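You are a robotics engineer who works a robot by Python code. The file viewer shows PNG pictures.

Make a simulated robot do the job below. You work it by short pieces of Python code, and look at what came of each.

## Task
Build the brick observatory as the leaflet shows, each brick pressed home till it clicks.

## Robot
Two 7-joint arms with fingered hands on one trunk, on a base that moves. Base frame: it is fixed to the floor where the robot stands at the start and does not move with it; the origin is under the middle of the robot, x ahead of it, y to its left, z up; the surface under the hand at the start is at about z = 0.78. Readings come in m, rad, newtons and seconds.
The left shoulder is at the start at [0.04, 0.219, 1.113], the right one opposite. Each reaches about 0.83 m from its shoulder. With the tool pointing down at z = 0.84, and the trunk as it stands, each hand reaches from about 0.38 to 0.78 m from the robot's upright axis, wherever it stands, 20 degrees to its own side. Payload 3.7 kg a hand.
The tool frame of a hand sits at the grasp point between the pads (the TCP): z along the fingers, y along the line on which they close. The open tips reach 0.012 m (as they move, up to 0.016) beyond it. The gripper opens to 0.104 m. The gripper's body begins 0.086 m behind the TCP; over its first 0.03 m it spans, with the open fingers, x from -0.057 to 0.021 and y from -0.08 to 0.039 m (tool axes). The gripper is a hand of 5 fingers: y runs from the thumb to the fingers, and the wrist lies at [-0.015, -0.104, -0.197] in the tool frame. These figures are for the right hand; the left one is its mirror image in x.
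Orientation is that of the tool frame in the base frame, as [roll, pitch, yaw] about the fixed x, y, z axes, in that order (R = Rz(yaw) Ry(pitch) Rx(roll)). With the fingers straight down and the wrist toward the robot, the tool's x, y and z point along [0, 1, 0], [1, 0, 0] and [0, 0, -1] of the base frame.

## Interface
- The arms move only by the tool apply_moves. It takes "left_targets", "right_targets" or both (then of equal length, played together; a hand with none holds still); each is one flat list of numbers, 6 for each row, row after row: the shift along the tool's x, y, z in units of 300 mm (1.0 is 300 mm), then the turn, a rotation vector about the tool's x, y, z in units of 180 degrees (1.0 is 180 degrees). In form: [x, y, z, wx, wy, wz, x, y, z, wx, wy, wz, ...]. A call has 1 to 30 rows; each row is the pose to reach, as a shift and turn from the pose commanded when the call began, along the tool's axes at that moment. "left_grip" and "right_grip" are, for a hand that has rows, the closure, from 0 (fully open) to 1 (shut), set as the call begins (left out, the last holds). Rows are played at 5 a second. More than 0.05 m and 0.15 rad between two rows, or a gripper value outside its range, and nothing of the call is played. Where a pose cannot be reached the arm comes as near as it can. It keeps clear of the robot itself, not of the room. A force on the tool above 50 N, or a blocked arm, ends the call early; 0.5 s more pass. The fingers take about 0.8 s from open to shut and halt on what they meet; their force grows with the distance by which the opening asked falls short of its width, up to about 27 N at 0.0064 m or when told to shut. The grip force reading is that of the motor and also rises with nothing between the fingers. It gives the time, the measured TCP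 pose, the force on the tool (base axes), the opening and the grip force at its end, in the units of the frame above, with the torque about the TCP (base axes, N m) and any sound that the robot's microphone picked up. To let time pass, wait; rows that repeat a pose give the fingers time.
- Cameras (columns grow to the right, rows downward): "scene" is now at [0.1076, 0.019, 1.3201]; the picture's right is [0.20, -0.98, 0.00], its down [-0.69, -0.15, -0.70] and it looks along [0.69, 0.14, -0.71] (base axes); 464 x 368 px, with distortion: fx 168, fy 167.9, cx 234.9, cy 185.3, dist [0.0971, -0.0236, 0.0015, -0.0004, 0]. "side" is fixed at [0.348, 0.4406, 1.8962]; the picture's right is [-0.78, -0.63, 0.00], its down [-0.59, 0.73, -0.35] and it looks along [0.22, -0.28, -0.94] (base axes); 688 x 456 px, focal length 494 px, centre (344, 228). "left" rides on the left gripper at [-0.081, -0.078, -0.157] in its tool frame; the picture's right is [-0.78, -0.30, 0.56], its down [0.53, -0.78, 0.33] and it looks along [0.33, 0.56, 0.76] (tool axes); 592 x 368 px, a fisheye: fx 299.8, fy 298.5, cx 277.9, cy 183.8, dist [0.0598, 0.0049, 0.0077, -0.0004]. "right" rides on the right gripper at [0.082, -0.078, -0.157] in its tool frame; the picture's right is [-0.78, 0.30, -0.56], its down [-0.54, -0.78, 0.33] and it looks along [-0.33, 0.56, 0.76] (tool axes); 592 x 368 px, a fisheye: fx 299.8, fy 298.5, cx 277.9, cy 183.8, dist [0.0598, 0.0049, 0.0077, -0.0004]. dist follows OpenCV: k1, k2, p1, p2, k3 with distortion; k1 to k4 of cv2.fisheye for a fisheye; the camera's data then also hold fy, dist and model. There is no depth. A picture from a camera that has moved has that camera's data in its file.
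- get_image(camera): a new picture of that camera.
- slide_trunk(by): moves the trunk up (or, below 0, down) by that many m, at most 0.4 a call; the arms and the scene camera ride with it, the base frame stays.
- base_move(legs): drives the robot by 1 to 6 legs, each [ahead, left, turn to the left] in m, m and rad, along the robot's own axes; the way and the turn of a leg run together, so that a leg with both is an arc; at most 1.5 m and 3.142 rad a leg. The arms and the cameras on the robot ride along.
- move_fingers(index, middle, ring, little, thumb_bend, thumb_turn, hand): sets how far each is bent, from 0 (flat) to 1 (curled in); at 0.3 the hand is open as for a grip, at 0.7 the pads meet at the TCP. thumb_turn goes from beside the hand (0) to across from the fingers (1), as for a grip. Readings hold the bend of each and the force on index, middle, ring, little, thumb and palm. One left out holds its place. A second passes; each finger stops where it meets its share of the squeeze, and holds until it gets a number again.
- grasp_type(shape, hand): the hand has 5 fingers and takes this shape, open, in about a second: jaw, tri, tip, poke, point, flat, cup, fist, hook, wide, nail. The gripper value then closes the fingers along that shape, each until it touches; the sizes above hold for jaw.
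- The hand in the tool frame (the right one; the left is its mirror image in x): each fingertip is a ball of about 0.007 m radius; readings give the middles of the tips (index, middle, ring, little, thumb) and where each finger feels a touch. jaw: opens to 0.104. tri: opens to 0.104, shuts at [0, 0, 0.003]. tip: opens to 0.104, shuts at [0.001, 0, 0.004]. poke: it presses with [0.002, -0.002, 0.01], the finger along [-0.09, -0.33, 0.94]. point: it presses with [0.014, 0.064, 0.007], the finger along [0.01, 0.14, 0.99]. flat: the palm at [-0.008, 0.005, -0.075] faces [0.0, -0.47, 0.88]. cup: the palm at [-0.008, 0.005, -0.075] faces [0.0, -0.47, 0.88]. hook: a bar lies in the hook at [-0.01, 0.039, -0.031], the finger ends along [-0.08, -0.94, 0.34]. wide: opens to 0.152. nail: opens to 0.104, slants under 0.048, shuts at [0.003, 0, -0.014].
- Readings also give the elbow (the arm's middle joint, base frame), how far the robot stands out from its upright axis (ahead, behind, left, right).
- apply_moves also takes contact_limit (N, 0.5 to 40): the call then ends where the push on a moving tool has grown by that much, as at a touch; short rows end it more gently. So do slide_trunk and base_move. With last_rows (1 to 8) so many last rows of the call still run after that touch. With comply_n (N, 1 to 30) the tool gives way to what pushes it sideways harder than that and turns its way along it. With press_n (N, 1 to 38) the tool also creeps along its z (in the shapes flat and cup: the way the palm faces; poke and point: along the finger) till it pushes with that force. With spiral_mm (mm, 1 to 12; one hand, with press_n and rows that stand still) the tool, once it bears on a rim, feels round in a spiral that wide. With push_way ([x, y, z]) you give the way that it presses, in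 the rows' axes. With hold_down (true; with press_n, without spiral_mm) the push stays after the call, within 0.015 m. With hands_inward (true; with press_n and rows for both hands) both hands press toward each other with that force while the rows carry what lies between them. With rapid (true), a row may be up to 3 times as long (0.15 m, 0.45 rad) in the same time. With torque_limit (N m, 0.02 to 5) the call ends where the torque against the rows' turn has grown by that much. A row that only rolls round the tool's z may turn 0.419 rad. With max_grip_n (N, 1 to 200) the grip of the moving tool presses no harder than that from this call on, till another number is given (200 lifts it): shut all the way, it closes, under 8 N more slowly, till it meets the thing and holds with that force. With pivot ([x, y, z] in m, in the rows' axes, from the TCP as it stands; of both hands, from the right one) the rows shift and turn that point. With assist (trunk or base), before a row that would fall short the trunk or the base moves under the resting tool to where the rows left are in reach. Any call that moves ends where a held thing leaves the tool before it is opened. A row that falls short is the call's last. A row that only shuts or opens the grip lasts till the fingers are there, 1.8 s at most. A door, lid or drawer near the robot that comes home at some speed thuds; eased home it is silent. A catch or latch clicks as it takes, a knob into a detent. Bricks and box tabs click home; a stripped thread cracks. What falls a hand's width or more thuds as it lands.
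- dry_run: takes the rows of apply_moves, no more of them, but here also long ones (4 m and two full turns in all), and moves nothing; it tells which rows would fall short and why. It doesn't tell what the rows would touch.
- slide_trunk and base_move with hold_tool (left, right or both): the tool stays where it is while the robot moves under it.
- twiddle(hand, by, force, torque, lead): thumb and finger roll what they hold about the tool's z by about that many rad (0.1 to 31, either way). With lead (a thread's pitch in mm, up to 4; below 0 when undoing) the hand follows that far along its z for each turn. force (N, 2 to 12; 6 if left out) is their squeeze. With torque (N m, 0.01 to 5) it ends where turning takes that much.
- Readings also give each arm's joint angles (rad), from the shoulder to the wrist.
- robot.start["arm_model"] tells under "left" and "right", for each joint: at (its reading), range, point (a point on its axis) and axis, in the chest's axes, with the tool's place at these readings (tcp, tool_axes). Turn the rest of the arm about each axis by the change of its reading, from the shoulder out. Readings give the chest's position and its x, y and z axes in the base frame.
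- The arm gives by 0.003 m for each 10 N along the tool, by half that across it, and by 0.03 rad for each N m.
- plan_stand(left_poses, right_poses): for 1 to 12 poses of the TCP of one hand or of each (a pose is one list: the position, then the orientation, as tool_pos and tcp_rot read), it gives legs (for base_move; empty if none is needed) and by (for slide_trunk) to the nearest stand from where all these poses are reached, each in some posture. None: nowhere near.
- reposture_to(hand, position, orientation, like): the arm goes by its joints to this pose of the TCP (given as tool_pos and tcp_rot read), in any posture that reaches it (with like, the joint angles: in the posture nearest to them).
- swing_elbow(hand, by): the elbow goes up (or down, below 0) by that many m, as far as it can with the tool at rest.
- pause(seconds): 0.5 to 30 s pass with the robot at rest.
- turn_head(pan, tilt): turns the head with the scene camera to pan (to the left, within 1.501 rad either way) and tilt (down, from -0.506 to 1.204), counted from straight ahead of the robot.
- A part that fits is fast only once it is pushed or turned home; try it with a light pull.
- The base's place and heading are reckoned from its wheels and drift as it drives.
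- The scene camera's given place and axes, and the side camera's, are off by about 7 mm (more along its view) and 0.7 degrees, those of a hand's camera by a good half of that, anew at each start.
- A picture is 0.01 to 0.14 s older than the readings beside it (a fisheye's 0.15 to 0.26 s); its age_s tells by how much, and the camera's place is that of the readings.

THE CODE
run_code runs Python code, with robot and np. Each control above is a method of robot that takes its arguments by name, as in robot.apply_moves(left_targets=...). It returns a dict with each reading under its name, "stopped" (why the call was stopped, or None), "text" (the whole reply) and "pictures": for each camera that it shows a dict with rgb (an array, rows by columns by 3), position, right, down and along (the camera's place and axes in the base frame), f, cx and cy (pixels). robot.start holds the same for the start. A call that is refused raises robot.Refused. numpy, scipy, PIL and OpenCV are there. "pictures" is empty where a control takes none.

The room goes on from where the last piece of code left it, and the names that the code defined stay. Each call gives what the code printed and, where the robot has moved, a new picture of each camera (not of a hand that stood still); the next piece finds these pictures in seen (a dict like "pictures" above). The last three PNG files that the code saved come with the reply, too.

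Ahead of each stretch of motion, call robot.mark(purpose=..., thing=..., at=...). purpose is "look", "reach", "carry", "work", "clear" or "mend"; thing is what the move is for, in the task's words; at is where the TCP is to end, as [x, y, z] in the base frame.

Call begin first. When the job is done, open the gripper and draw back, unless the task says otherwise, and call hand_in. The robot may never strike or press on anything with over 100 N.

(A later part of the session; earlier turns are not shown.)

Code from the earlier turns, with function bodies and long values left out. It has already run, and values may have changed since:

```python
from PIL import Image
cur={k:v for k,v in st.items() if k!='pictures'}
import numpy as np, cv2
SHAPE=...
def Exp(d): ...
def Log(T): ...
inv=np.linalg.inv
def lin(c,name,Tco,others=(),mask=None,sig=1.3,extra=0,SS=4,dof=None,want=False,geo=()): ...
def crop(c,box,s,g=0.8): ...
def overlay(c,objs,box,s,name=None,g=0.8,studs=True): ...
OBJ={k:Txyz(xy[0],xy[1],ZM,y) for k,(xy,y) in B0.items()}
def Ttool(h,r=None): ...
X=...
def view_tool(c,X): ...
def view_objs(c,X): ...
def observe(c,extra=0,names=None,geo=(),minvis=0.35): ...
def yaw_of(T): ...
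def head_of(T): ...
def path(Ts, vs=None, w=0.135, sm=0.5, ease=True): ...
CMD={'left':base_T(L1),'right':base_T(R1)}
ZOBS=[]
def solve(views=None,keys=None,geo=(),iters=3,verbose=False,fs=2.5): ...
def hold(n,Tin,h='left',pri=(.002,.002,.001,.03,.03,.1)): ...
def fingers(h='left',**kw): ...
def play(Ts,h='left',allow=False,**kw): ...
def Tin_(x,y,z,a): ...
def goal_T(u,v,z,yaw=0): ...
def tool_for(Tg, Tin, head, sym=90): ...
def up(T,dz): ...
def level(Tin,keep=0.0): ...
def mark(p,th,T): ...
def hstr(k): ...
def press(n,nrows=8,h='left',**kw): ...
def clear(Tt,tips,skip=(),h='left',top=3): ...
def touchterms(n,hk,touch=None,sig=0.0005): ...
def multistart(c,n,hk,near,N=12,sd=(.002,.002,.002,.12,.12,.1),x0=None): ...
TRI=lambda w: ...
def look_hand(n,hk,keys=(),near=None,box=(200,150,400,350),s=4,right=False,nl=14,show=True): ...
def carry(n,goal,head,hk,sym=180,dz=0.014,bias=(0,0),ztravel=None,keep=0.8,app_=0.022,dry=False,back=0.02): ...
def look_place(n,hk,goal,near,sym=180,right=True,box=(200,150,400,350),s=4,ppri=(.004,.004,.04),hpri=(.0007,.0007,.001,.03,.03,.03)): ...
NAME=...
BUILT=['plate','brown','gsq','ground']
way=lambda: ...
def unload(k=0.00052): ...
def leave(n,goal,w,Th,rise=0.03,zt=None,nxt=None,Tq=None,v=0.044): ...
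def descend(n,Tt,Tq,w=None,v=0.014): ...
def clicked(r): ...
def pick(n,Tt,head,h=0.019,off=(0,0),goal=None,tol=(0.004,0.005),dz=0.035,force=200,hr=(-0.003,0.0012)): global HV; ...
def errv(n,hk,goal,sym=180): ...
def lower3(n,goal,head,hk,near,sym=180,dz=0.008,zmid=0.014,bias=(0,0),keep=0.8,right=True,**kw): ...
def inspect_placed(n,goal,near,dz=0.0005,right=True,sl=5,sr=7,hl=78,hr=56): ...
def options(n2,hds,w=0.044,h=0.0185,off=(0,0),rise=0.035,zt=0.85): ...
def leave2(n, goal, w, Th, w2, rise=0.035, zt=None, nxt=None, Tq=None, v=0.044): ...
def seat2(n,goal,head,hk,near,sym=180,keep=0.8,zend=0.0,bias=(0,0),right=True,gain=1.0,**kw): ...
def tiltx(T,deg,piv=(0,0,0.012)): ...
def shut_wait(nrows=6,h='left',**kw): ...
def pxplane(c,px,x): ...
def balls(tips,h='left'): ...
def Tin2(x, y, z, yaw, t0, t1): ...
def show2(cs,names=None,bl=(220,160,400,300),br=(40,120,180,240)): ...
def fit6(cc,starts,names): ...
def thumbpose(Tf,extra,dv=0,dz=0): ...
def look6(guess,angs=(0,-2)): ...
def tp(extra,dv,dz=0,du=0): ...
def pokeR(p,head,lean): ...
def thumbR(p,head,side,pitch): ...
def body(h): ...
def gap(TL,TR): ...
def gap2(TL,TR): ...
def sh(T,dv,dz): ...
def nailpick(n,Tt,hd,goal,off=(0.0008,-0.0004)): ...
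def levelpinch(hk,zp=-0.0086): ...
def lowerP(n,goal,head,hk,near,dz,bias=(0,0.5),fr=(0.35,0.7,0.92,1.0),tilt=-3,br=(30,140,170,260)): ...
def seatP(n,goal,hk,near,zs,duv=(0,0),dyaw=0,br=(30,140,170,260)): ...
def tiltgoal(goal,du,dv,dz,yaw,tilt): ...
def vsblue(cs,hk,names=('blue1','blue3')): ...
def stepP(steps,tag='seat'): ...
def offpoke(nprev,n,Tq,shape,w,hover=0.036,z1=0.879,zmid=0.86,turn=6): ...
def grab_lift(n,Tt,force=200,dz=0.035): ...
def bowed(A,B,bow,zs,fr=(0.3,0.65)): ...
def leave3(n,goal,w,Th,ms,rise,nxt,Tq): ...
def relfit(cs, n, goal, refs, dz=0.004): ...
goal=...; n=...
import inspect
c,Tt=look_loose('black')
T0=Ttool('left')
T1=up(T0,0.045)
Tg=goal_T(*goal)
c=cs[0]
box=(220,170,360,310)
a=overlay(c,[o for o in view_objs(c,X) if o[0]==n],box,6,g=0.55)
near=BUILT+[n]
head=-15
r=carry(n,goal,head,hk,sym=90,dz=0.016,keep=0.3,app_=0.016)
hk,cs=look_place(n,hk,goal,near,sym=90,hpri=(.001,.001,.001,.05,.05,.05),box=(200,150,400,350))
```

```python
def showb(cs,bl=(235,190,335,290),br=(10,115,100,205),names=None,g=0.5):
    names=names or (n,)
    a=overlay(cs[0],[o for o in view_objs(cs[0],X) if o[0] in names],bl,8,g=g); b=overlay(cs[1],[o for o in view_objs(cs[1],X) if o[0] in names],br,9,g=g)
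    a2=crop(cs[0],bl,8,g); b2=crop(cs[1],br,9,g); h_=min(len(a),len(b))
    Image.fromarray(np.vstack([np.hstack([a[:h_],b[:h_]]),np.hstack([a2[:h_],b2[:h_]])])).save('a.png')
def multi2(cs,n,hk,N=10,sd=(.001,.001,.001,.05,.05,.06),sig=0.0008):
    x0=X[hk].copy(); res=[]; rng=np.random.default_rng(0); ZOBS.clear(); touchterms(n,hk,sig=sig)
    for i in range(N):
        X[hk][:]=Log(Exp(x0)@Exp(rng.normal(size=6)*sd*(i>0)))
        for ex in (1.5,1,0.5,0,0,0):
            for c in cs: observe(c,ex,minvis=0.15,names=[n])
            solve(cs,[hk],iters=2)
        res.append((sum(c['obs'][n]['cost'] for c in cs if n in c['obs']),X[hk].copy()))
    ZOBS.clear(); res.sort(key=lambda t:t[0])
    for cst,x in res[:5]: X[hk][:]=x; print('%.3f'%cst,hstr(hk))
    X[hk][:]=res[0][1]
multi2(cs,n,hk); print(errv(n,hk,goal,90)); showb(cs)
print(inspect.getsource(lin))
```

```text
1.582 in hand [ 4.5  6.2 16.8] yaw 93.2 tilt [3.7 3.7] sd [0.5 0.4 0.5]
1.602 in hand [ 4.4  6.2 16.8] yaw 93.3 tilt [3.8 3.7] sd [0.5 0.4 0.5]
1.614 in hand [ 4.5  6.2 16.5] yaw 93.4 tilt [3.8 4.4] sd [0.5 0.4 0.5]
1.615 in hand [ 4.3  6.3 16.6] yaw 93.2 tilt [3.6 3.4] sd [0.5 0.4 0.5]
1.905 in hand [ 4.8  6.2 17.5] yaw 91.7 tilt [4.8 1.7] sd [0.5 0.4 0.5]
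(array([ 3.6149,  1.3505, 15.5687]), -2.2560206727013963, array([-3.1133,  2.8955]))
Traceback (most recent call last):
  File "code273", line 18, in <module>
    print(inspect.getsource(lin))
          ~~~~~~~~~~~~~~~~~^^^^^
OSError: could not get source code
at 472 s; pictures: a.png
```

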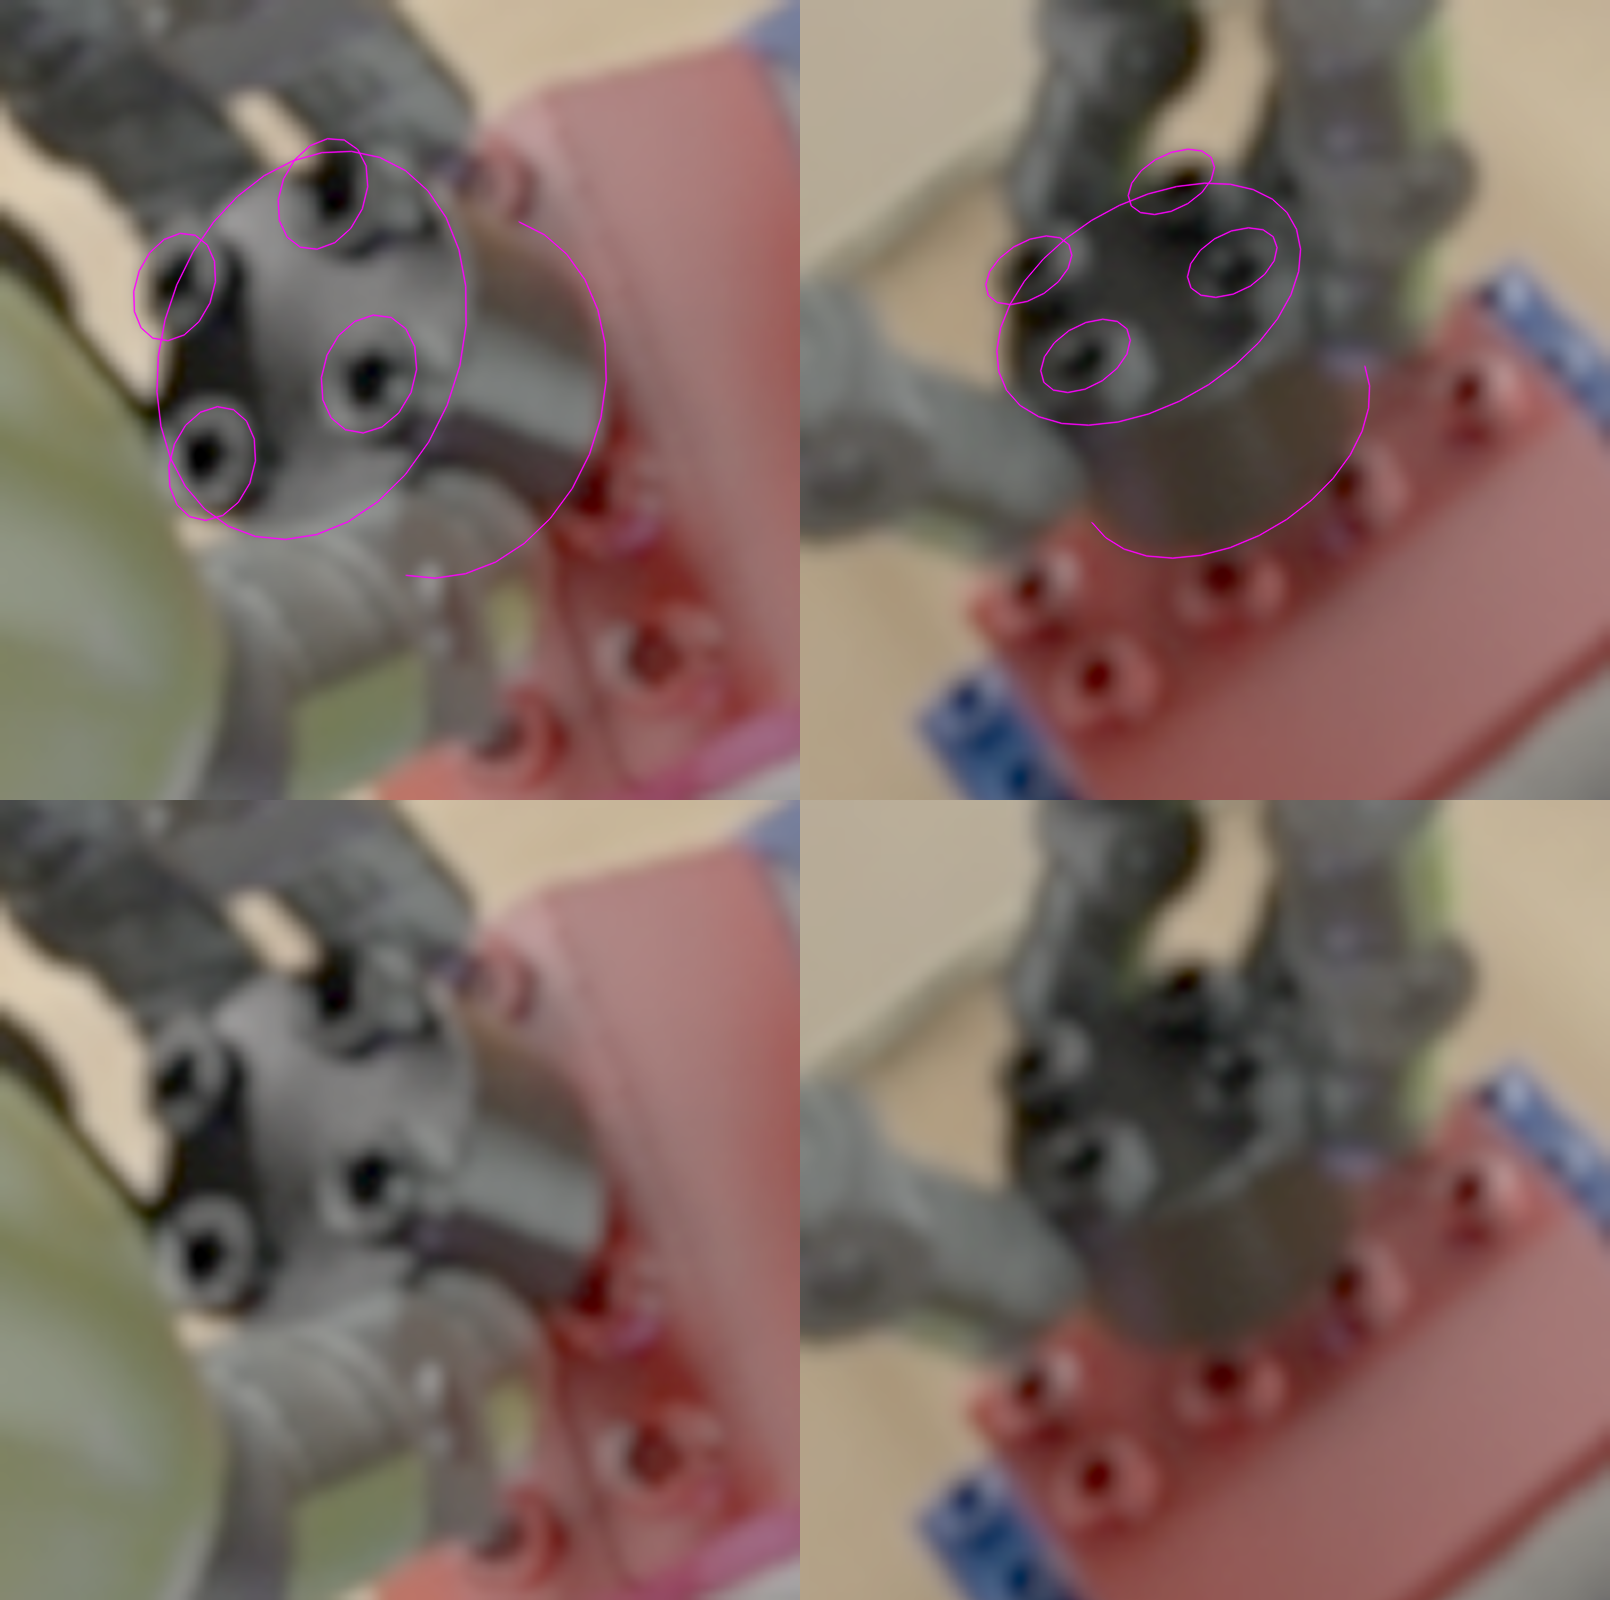

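```python
BXr=dict(box=(200,150,400,350),s=4)
hk,cs=lower3(n,goal,head,hk,near,sym=90,dz=0.008,zmid=0.013,bias=(-0.4,0.5),keep=0.8,**BXr)
multi2(cs,n,hk,N=5); print(errv(n,hk,goal,90)); showb(cs,br=(10,120,100,210)); print(cur['left_touch'],cur['left_finger forces'])
```

```text
t 473.0 stop None p [ 0.4129 -0.194   0.895 ] head -11.8 tilt 4.1 F [0.0, 1.0, 0.0] M [0.04, -0.01, -0.02] w 0.0237 gf 16.1 ff [8.1, 7.4, 0.1, 0.1, 15.7, 0.0]
   > left_touch: [[-0.0039, 0.0203, 0.0042], [0.0109, 0.0214, 0.0044], -, -, [0.0042, -0.0095, 0.0033]]
   > left joints allow a turn about the tool's z of: [3.84, -1.047]
in hand [ 4.3  6.1 16.4] yaw 93.6 tilt [3.9 3.8] sd [0.2 0.2 0.3] [ 0.4005 -0.2018 -1.83  ] | du -0.6 dv 0.7 dz 9.0 mm, yaw -0.3, tilt (-1.0 0.8) chi {'greyFL': 0.4, 'w6F': 0.6, 'greyM': 0.6, 'red1': 0.7, 'red2': 0.9, 'gsq': 0.4, 'w4N': 0.8, 'w6N': 0.7, 'blue1': 0.8, 'blue2': 0.8, 'blue3': 0.8, 'w4F': 0.6, 'black': 0.6, 'ground': 0.7, 'greyR': 0.6, 'plate': 0.7}
1.510 in hand [ 4.3  6.1 16.4] yaw 93.5 tilt [3.9 3.8] sd [0.2 0.2 0.3]
1.510 in hand [ 4.3  6.1 16.4] yaw 93.6 tilt [3.9 3.8] sd [0.2 0.2 0.3]
1.512 in hand [ 4.3  6.1 16.4] yaw 93.6 tilt [3.9 3.7] sd [0.2 0.2 0.3]
1.516 in hand [ 4.3  6.1 16.4] yaw 93.6 tilt [3.9 3.8] sd [0.2 0.2 0.3]
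1.527 in hand [ 4.4  6.1 16.4] yaw 93.6 tilt [3.9 3.8] sd [0.2 0.2 0.3]
(array([-0.6642,  0.7125,  8.9752]), -0.3061430763106614, array([-0.9997,  0.8923]))
[[-0.0039, 0.0203, 0.0042], [0.0109, 0.0214, 0.0044], None, None, [0.0042, -0.0095, 0.0033]] [8.1, 7.4, 0.1, 0.1, 15.7, 0.0]
at 473 s; pictures: scene, left, side, a.png
```

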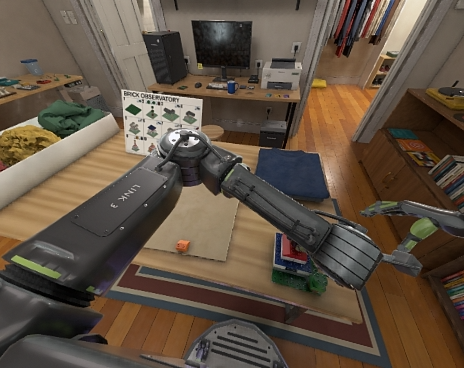

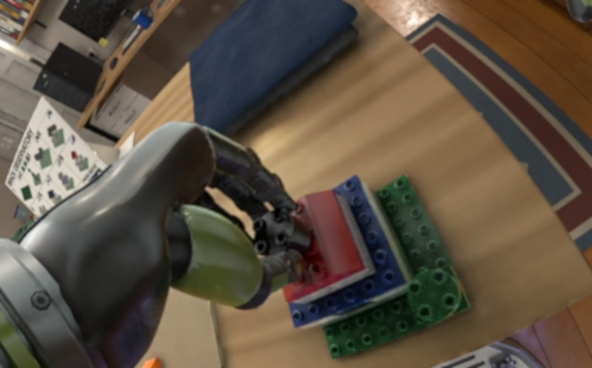

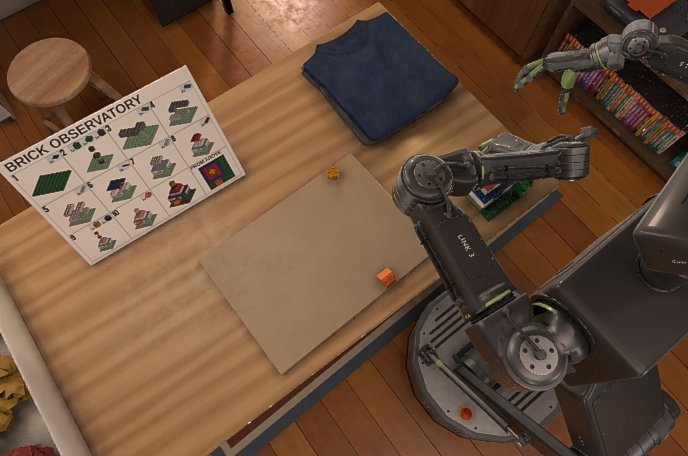

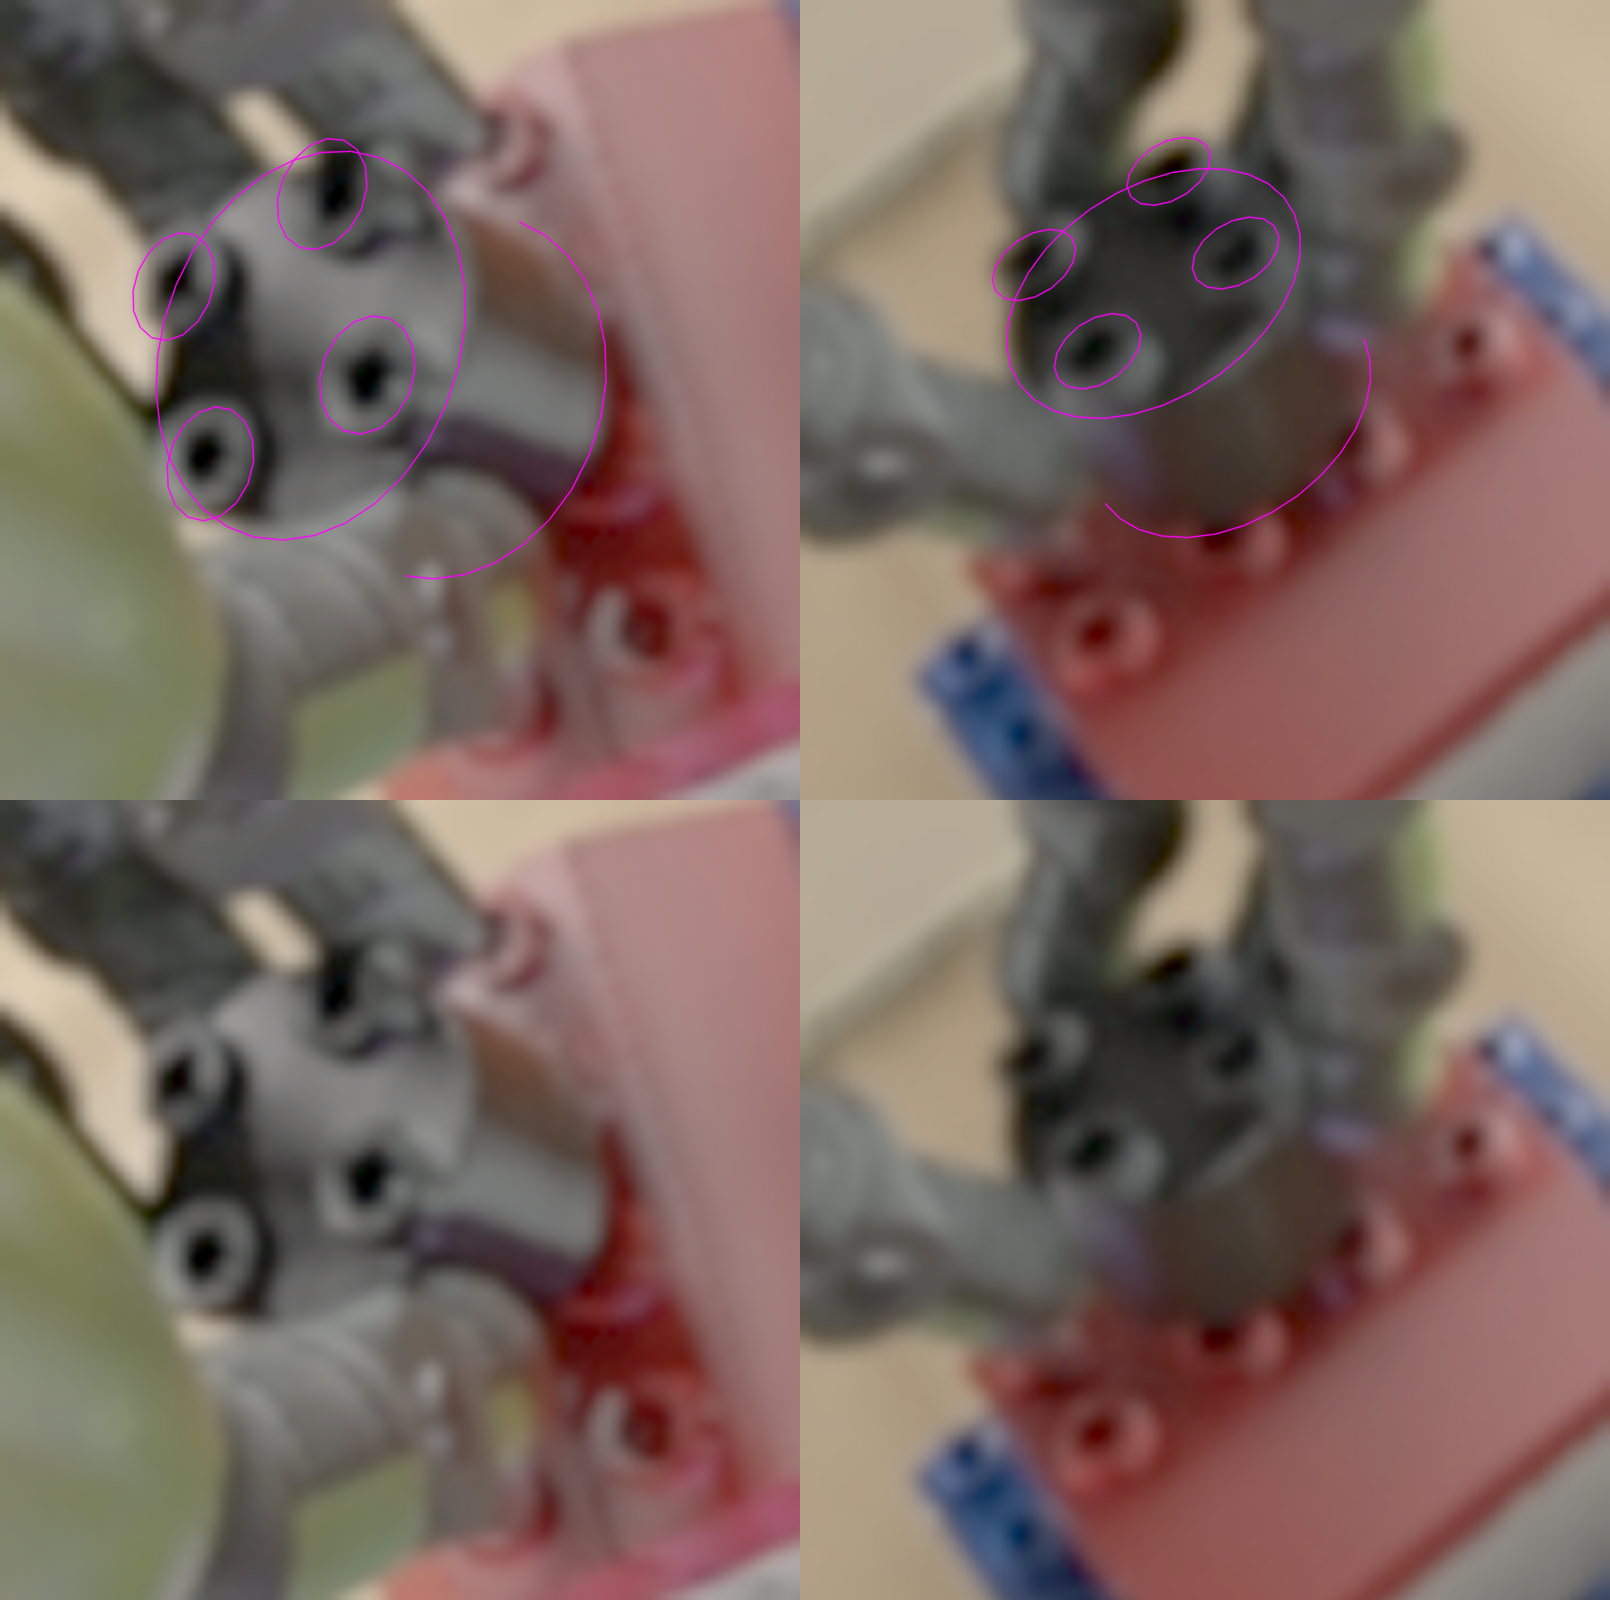

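```python
hk,cs=seat2(n,goal,head,hk,near,sym=90,keep=0.9,zend=0.0008,bias=(-0.4,0.5),gain=1.0,**BXr)
multi2(cs,n,hk,N=5); print(errv(n,hk,goal,90)); showb(cs,br=(10,125,100,215)); print(cur['left_touch'],cur['left_finger forces'])
```

```text
t 474.2 stop None p [ 0.4114 -0.193   0.8885] head -11.4 tilt 4.7 F [-1.2, -1.0, 6.2] M [0.01, -0.04, 0.0] w 0.0221 gf 17.4 ff [8.9, 8.1, 0.0, 0.0, 17.2, 0.0]
   > left_touch: [[-0.0037, 0.0203, 0.005], [0.0102, 0.0208, 0.0055], -, -, [0.0036, -0.0086, 0.0034]]
   > left joints allow a turn about the tool's z of: [3.84, -1.047]
in hand [ 4.7  6.4 16.3] yaw 94.2 tilt [4. 4.] sd [0.3 0.3 0.4] [ 0.3987 -0.2    -1.8574] | du -0.4 dv 1.4 dz 2.3 mm, yaw 1.1, tilt (-0.5 0.7) chi {'greyFL': 0.4, 'w6F': 0.6, 'greyM': 0.7, 'red1': 0.9, 'red2': 1.2, 'gsq': 0.6, 'w4N': 0.9, 'w6N': 0.7, 'blue1': 0.6, 'blue2': 0.8, 'blue3': 0.5, 'w4F': 0.7, 'black': 0.5, 'ground': 0.6, 'greyR': 0.4, 'plate': 0.9}
raw dz 2.7
1.270 in hand [ 4.8  6.3 16.3] yaw 94.2 tilt [3.9 4.2] sd [0.3 0.3 0.4]
1.270 in hand [ 4.7  6.4 16.3] yaw 94.2 tilt [4. 4.] sd [0.3 0.3 0.4]
1.277 in hand [ 4.7  6.3 16.3] yaw 94.2 tilt [4.  4.2] sd [0.3 0.3 0.4]
1.284 in hand [ 4.7  6.3 16.4] yaw 94.1 tilt [3.9 4.1] sd [0.3 0.3 0.4]
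2.560 in hand [ 6.8  6.2 10.7] yaw 94.5 tilt [9.2 2.4] sd [0.3 0.3 0.4]
(array([-0.4877,  1.3203,  2.3405]), 1.053973993136026, array([-0.5209,  0.8742]))
[[-0.0037, 0.0203, 0.005], [0.0102, 0.0208, 0.0055], None, None, [0.0036, -0.0086, 0.0034]] [8.9, 8.1, 0.0, 0.0, 17.2, 0.0]
at 474 s; pictures: scene, left, side, a.png
```

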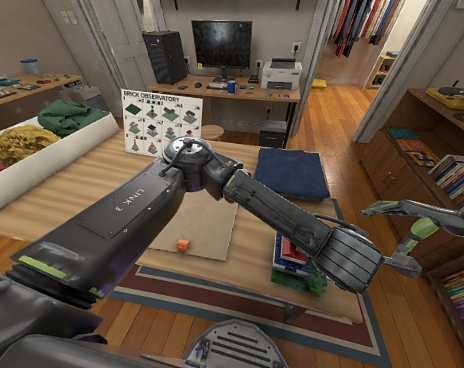

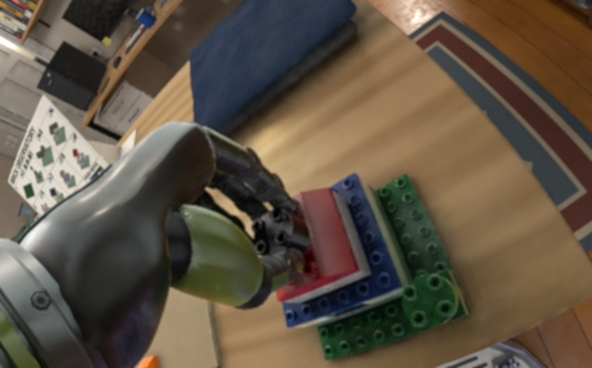

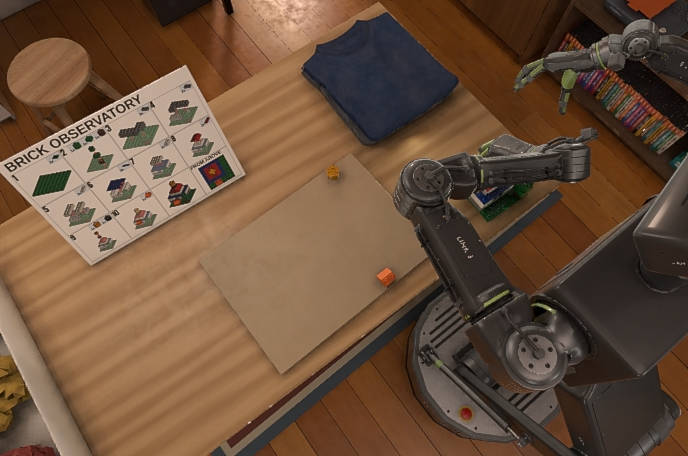

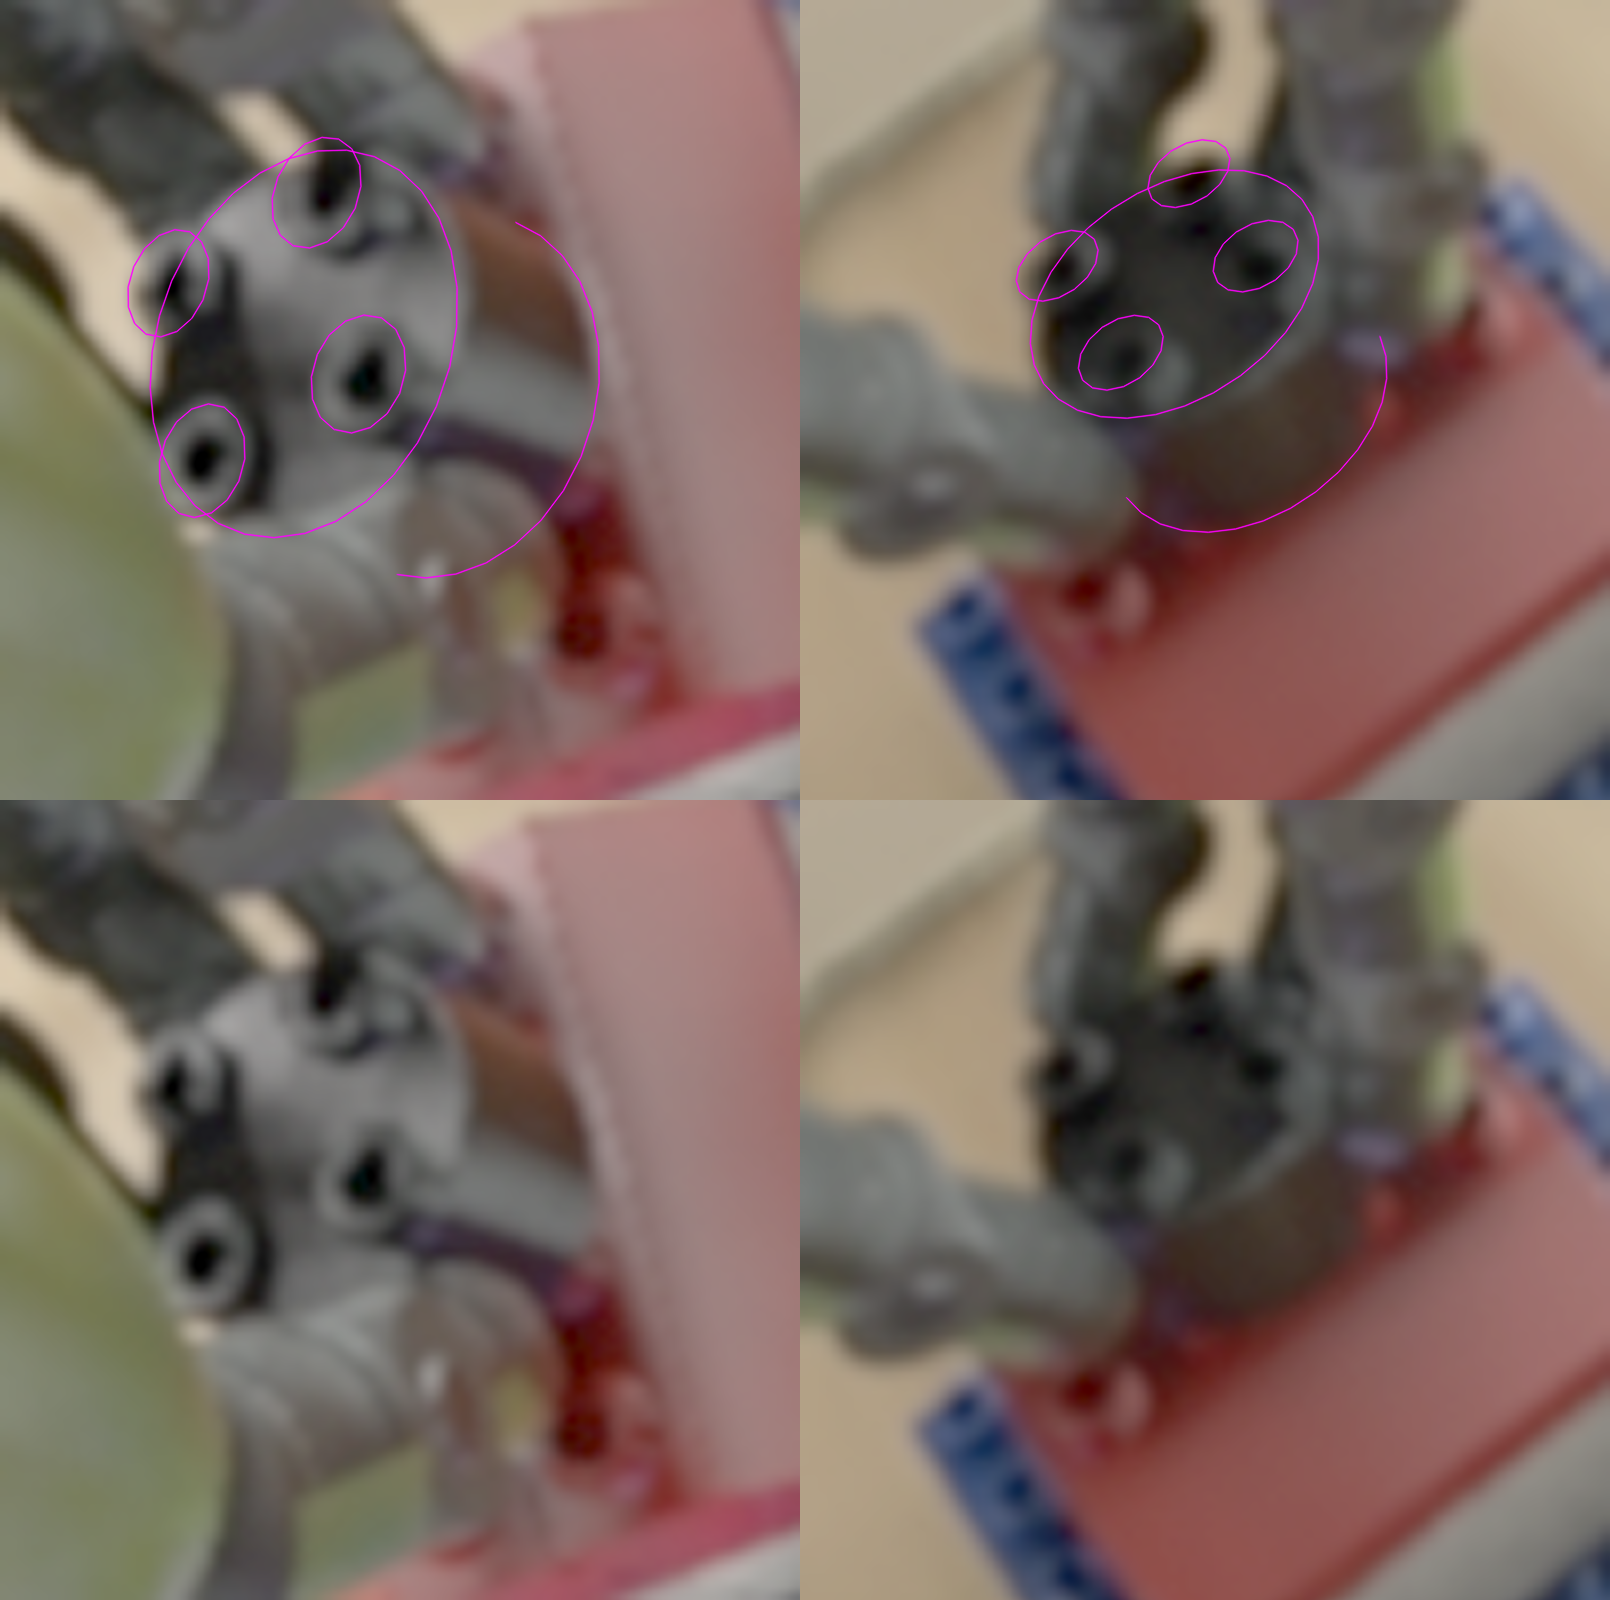

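```python
r=press(20,6); print(r.get('left_touch'),r['left_fingertips'])
cs,kq=inspect_placed(n,goal,near,dz=0.001)
showb(cs,br=(10,125,100,215))
```

```text
t 475.5 stop None p [ 0.4128 -0.194   0.8854] head -11.4 tilt 4.7 F [-1.0, 0.4, 20.0] M [0.04, 0.09, 0.04] w 0.0223 gf 24.3 ff [10.0, 9.7, 0.1, 0.0, 29.2, 0.0]
   > left_mean force: [-1.8, -0.16, 16.11]
   > left_touch: [[-0.0034, 0.0198, 0.0046], [0.0105, 0.0223, 0.0052], -, -, [0.0028, -0.0114, 0.0064]]
   > right_mean force: [0.02, -0.03, -0.04]
   > left joints allow a turn about the tool's z of: [3.84, -1.047]
[[-0.0034, 0.0198, 0.0046], [0.0105, 0.0223, 0.0052], None, None, [0.0028, -0.0114, 0.0064]] [[-0.0061, 0.0243, 0.0052], [0.013, 0.026, 0.0056], [0.0271, 0.008, 0.0001], [0.0362, -0.0069, -0.0622], [0.0022, -0.0126, 0.0028]]
black du -0.5 dv 1.3 dz 0.9 mm tilt (0.3 1.0) yaw 0.4 sd [0.6 0.6 0.5 1.2 1.  0.9] [ 0.3995 -0.2006 -1.8568]
at 476 s; pictures: scene, side, b.png, a.png
```

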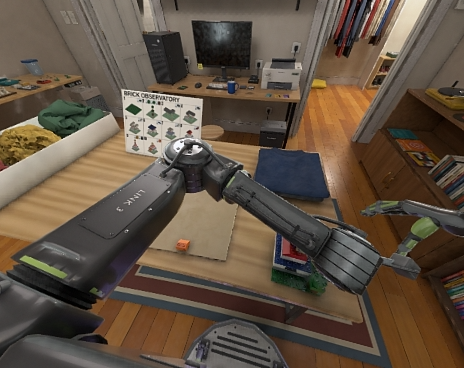

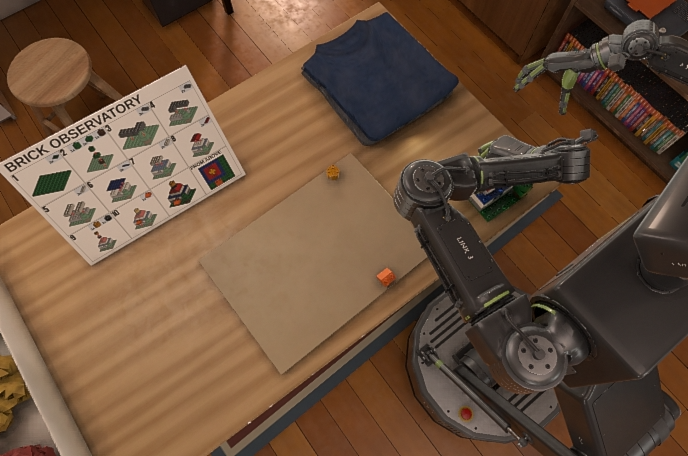

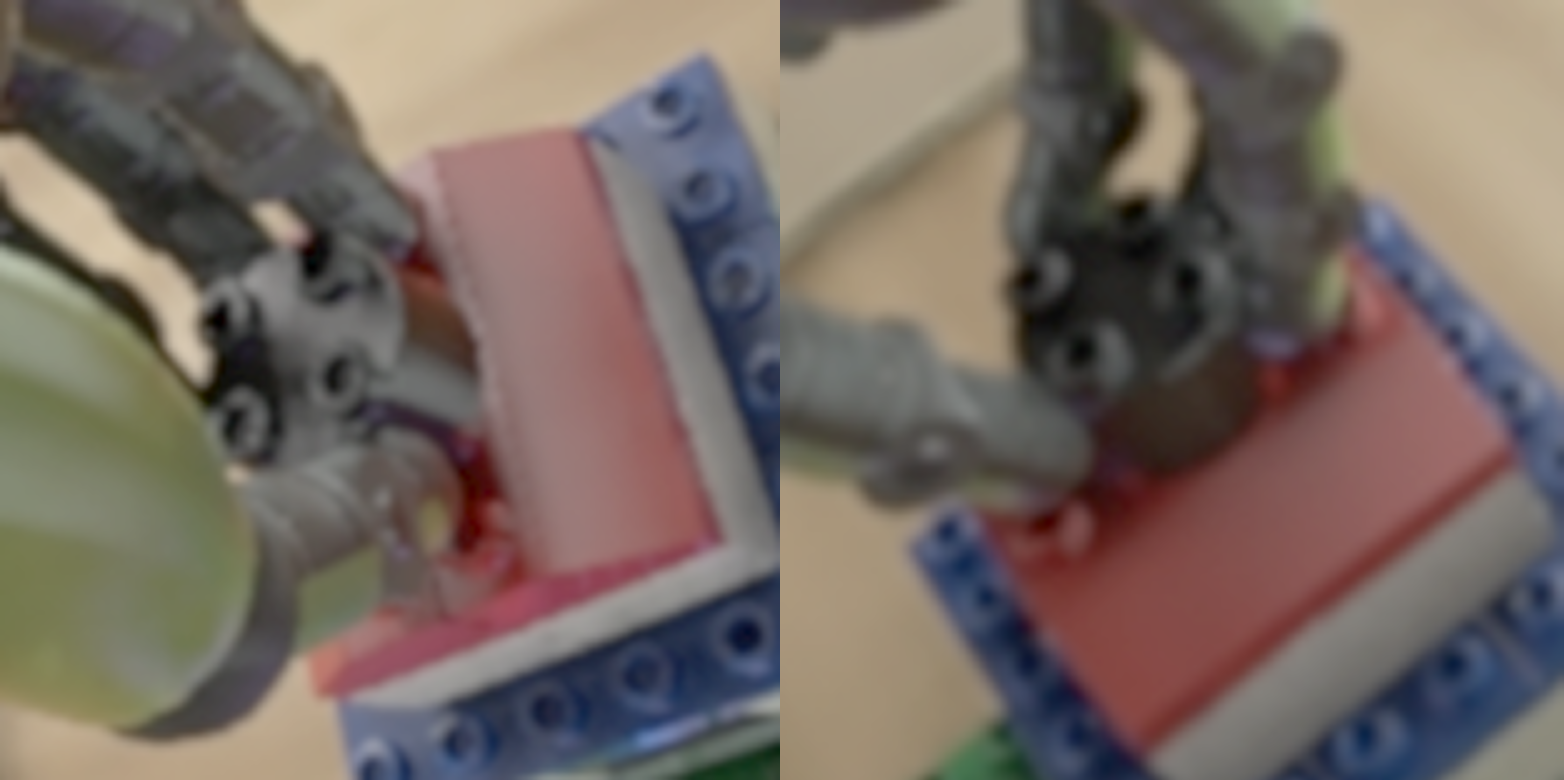

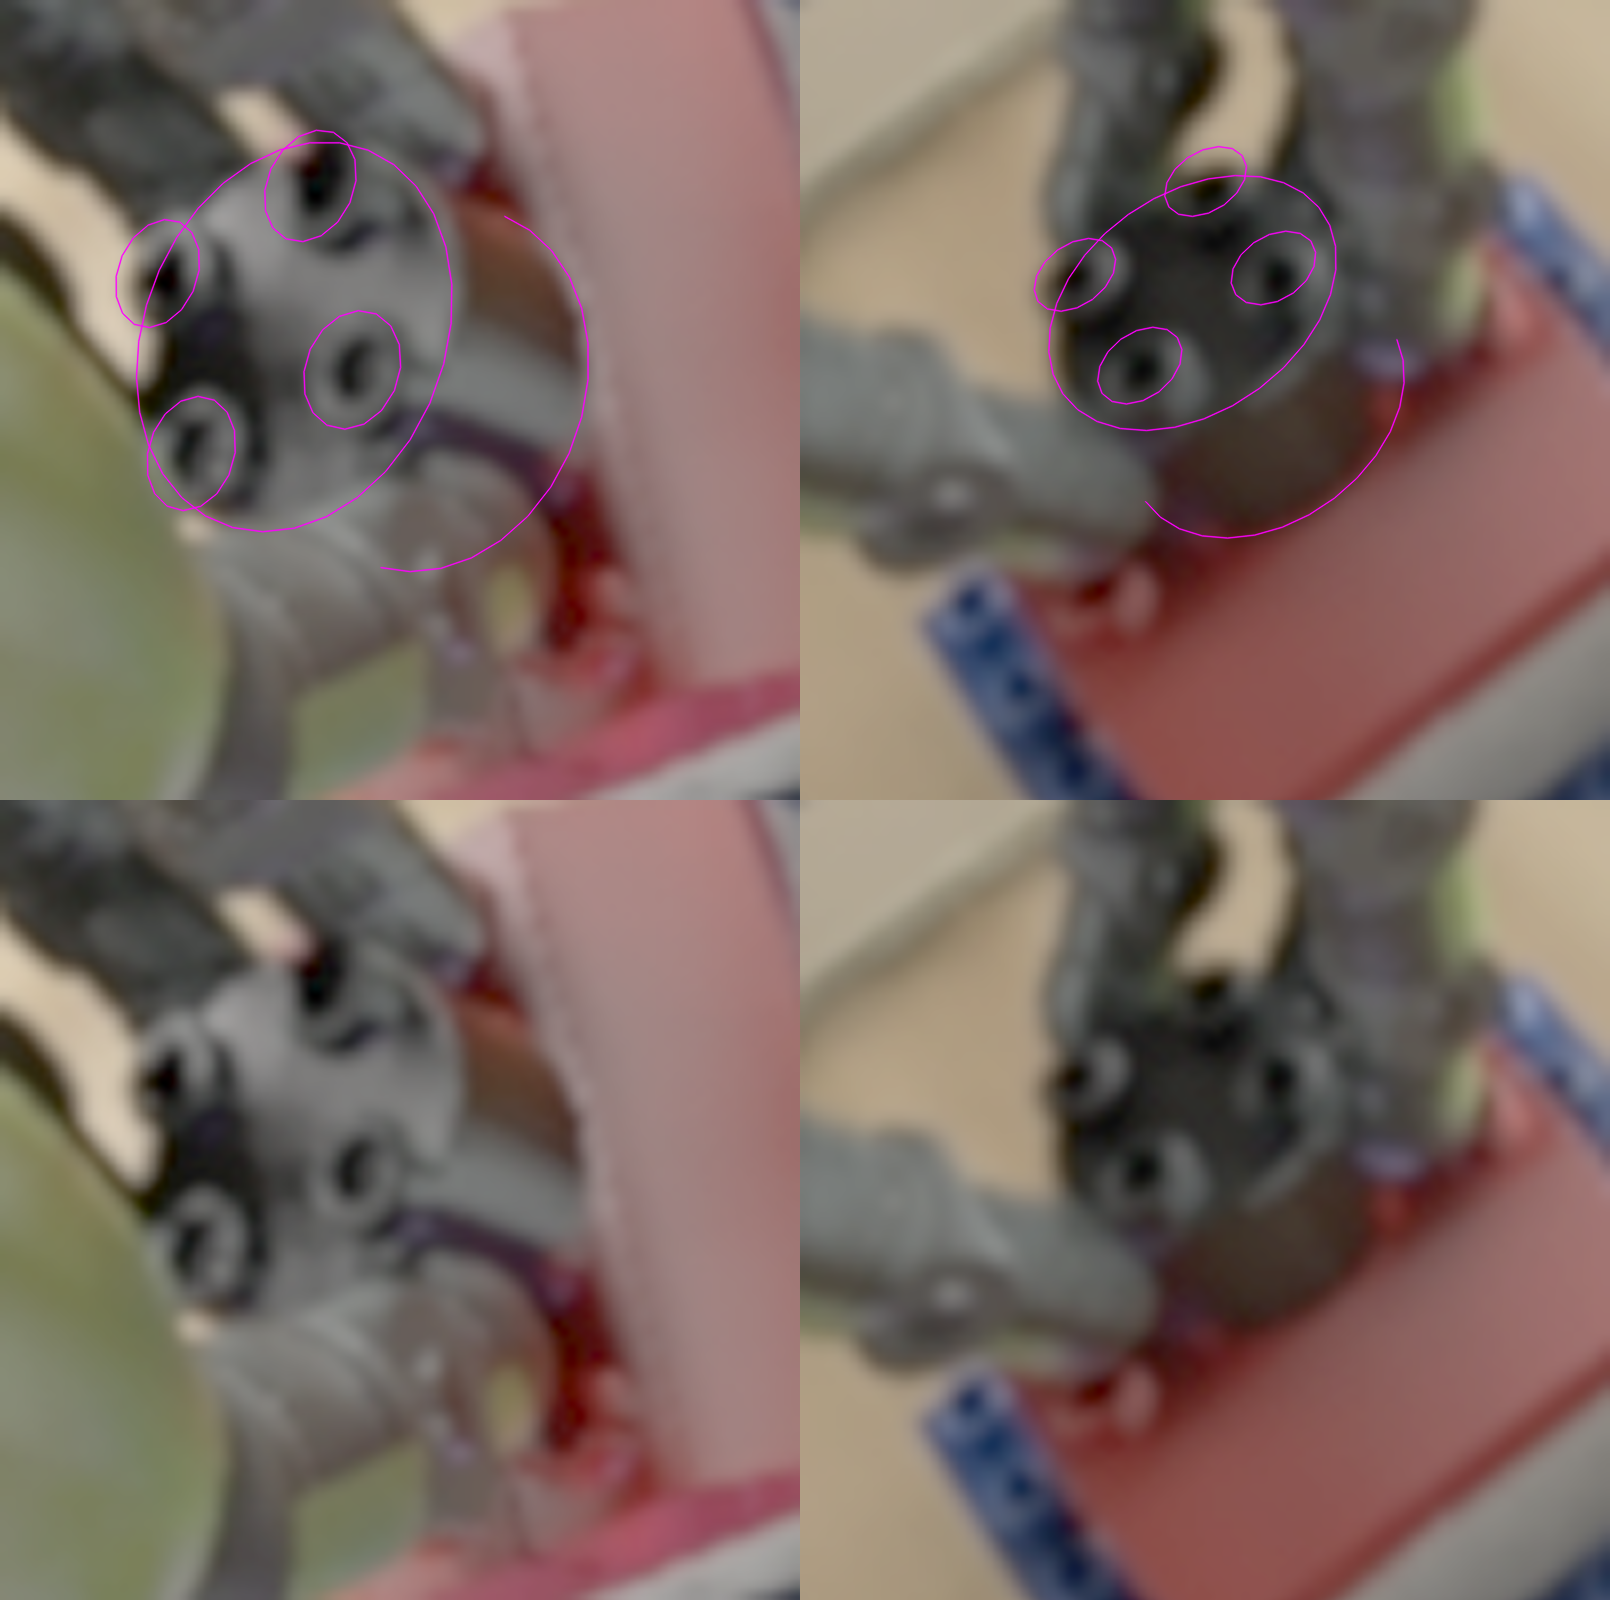

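```python
mark('work',NAME[n],Ttool('left'))
r=unload(); r=fingers(index=0.535,middle=0.535,thumb_bend=0.61)
T0=Ttool('left'); CMD['left']=T0
r=play([up(T0,0.003),up(T0,0.005)],tag='regrip',allow=True)
cs,kq=inspect_placed(n,goal,near,dz=0.001)
Tt=view_tool(cs[0],X); print('in tool',(inv(Tt)@goal_T(*goal))[:3,3]*1e3, cur['left_fingertips'])
showb(cs,br=(10,125,100,215))
```

```text
t 476.3 stop None p [ 0.4113 -0.1935  0.8872] head -11.5 tilt 4.8 F [0.4, 0.6, -0.4] M [0.04, 0.0, 0.01] w 0.0224 gf 17.2 ff [9.3, 8.6, 0.1, 0.0, 16.5, 0.1]
   > left_touch: [[-0.0047, 0.02, 0.0042], [0.0114, 0.0211, 0.0049], -, -, [0.0029, -0.0093, 0.0031]]
   > left joints allow a turn about the tool's z of: [3.84, -1.047]
t 477.4 stop None p [ 0.4102 -0.1936  0.8883] head -11.6 tilt 4.8 F [0.5, 0.0, 0.3] M [-0.01, -0.03, 0.02] w 0.0329 gf 0.1 ff [0.0, 0.1, 0.1, 0.0, 0.1, 0.0]
   > left_mean force: [-0.11, 0.25, -0.08]
   > right_mean force: [0.02, 0.12, 0.1]
[[-5.8, 27.6, 4.6], [13.3, 28.2, 6.4], [27.1, 8.0, 0.1], [36.2, -6.9, -62.2], [4.4, -18.4, 2.9]] [0.53, 0.53, 0.7, 0.96, 0.61, 1.0]
t 478.3 stop None p [ 0.412  -0.1927  0.8928] head -11.5 tilt 4.8 F [0.1, -0.4, 0.6] M [0.0, -0.01, 0.02] w 0.0331 gf 0.1 ff [0.1, 0.0, 0.0, 0.1, 0.1, 0.0]
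   > left joints allow a turn about the tool's z of: [3.84, -1.047]
black du -0.3 dv 0.5 dz 0.5 mm tilt (-1.6 0.7) yaw -0.2 sd [0.6 0.6 0.4 1.2 0.9 0.9] [ 0.3988 -0.2004 -1.8569]
in tool [ 3.4701  4.4151 22.1785] [[-0.0056, 0.0286, 0.0042], [0.0112, 0.0276, 0.0052], [0.0271, 0.008, 0.0001], [0.0362, -0.0069, -0.0622], [0.0044, -0.0184, 0.0029]]
at 478 s; pictures: scene, left, side, b.png, a.png
```

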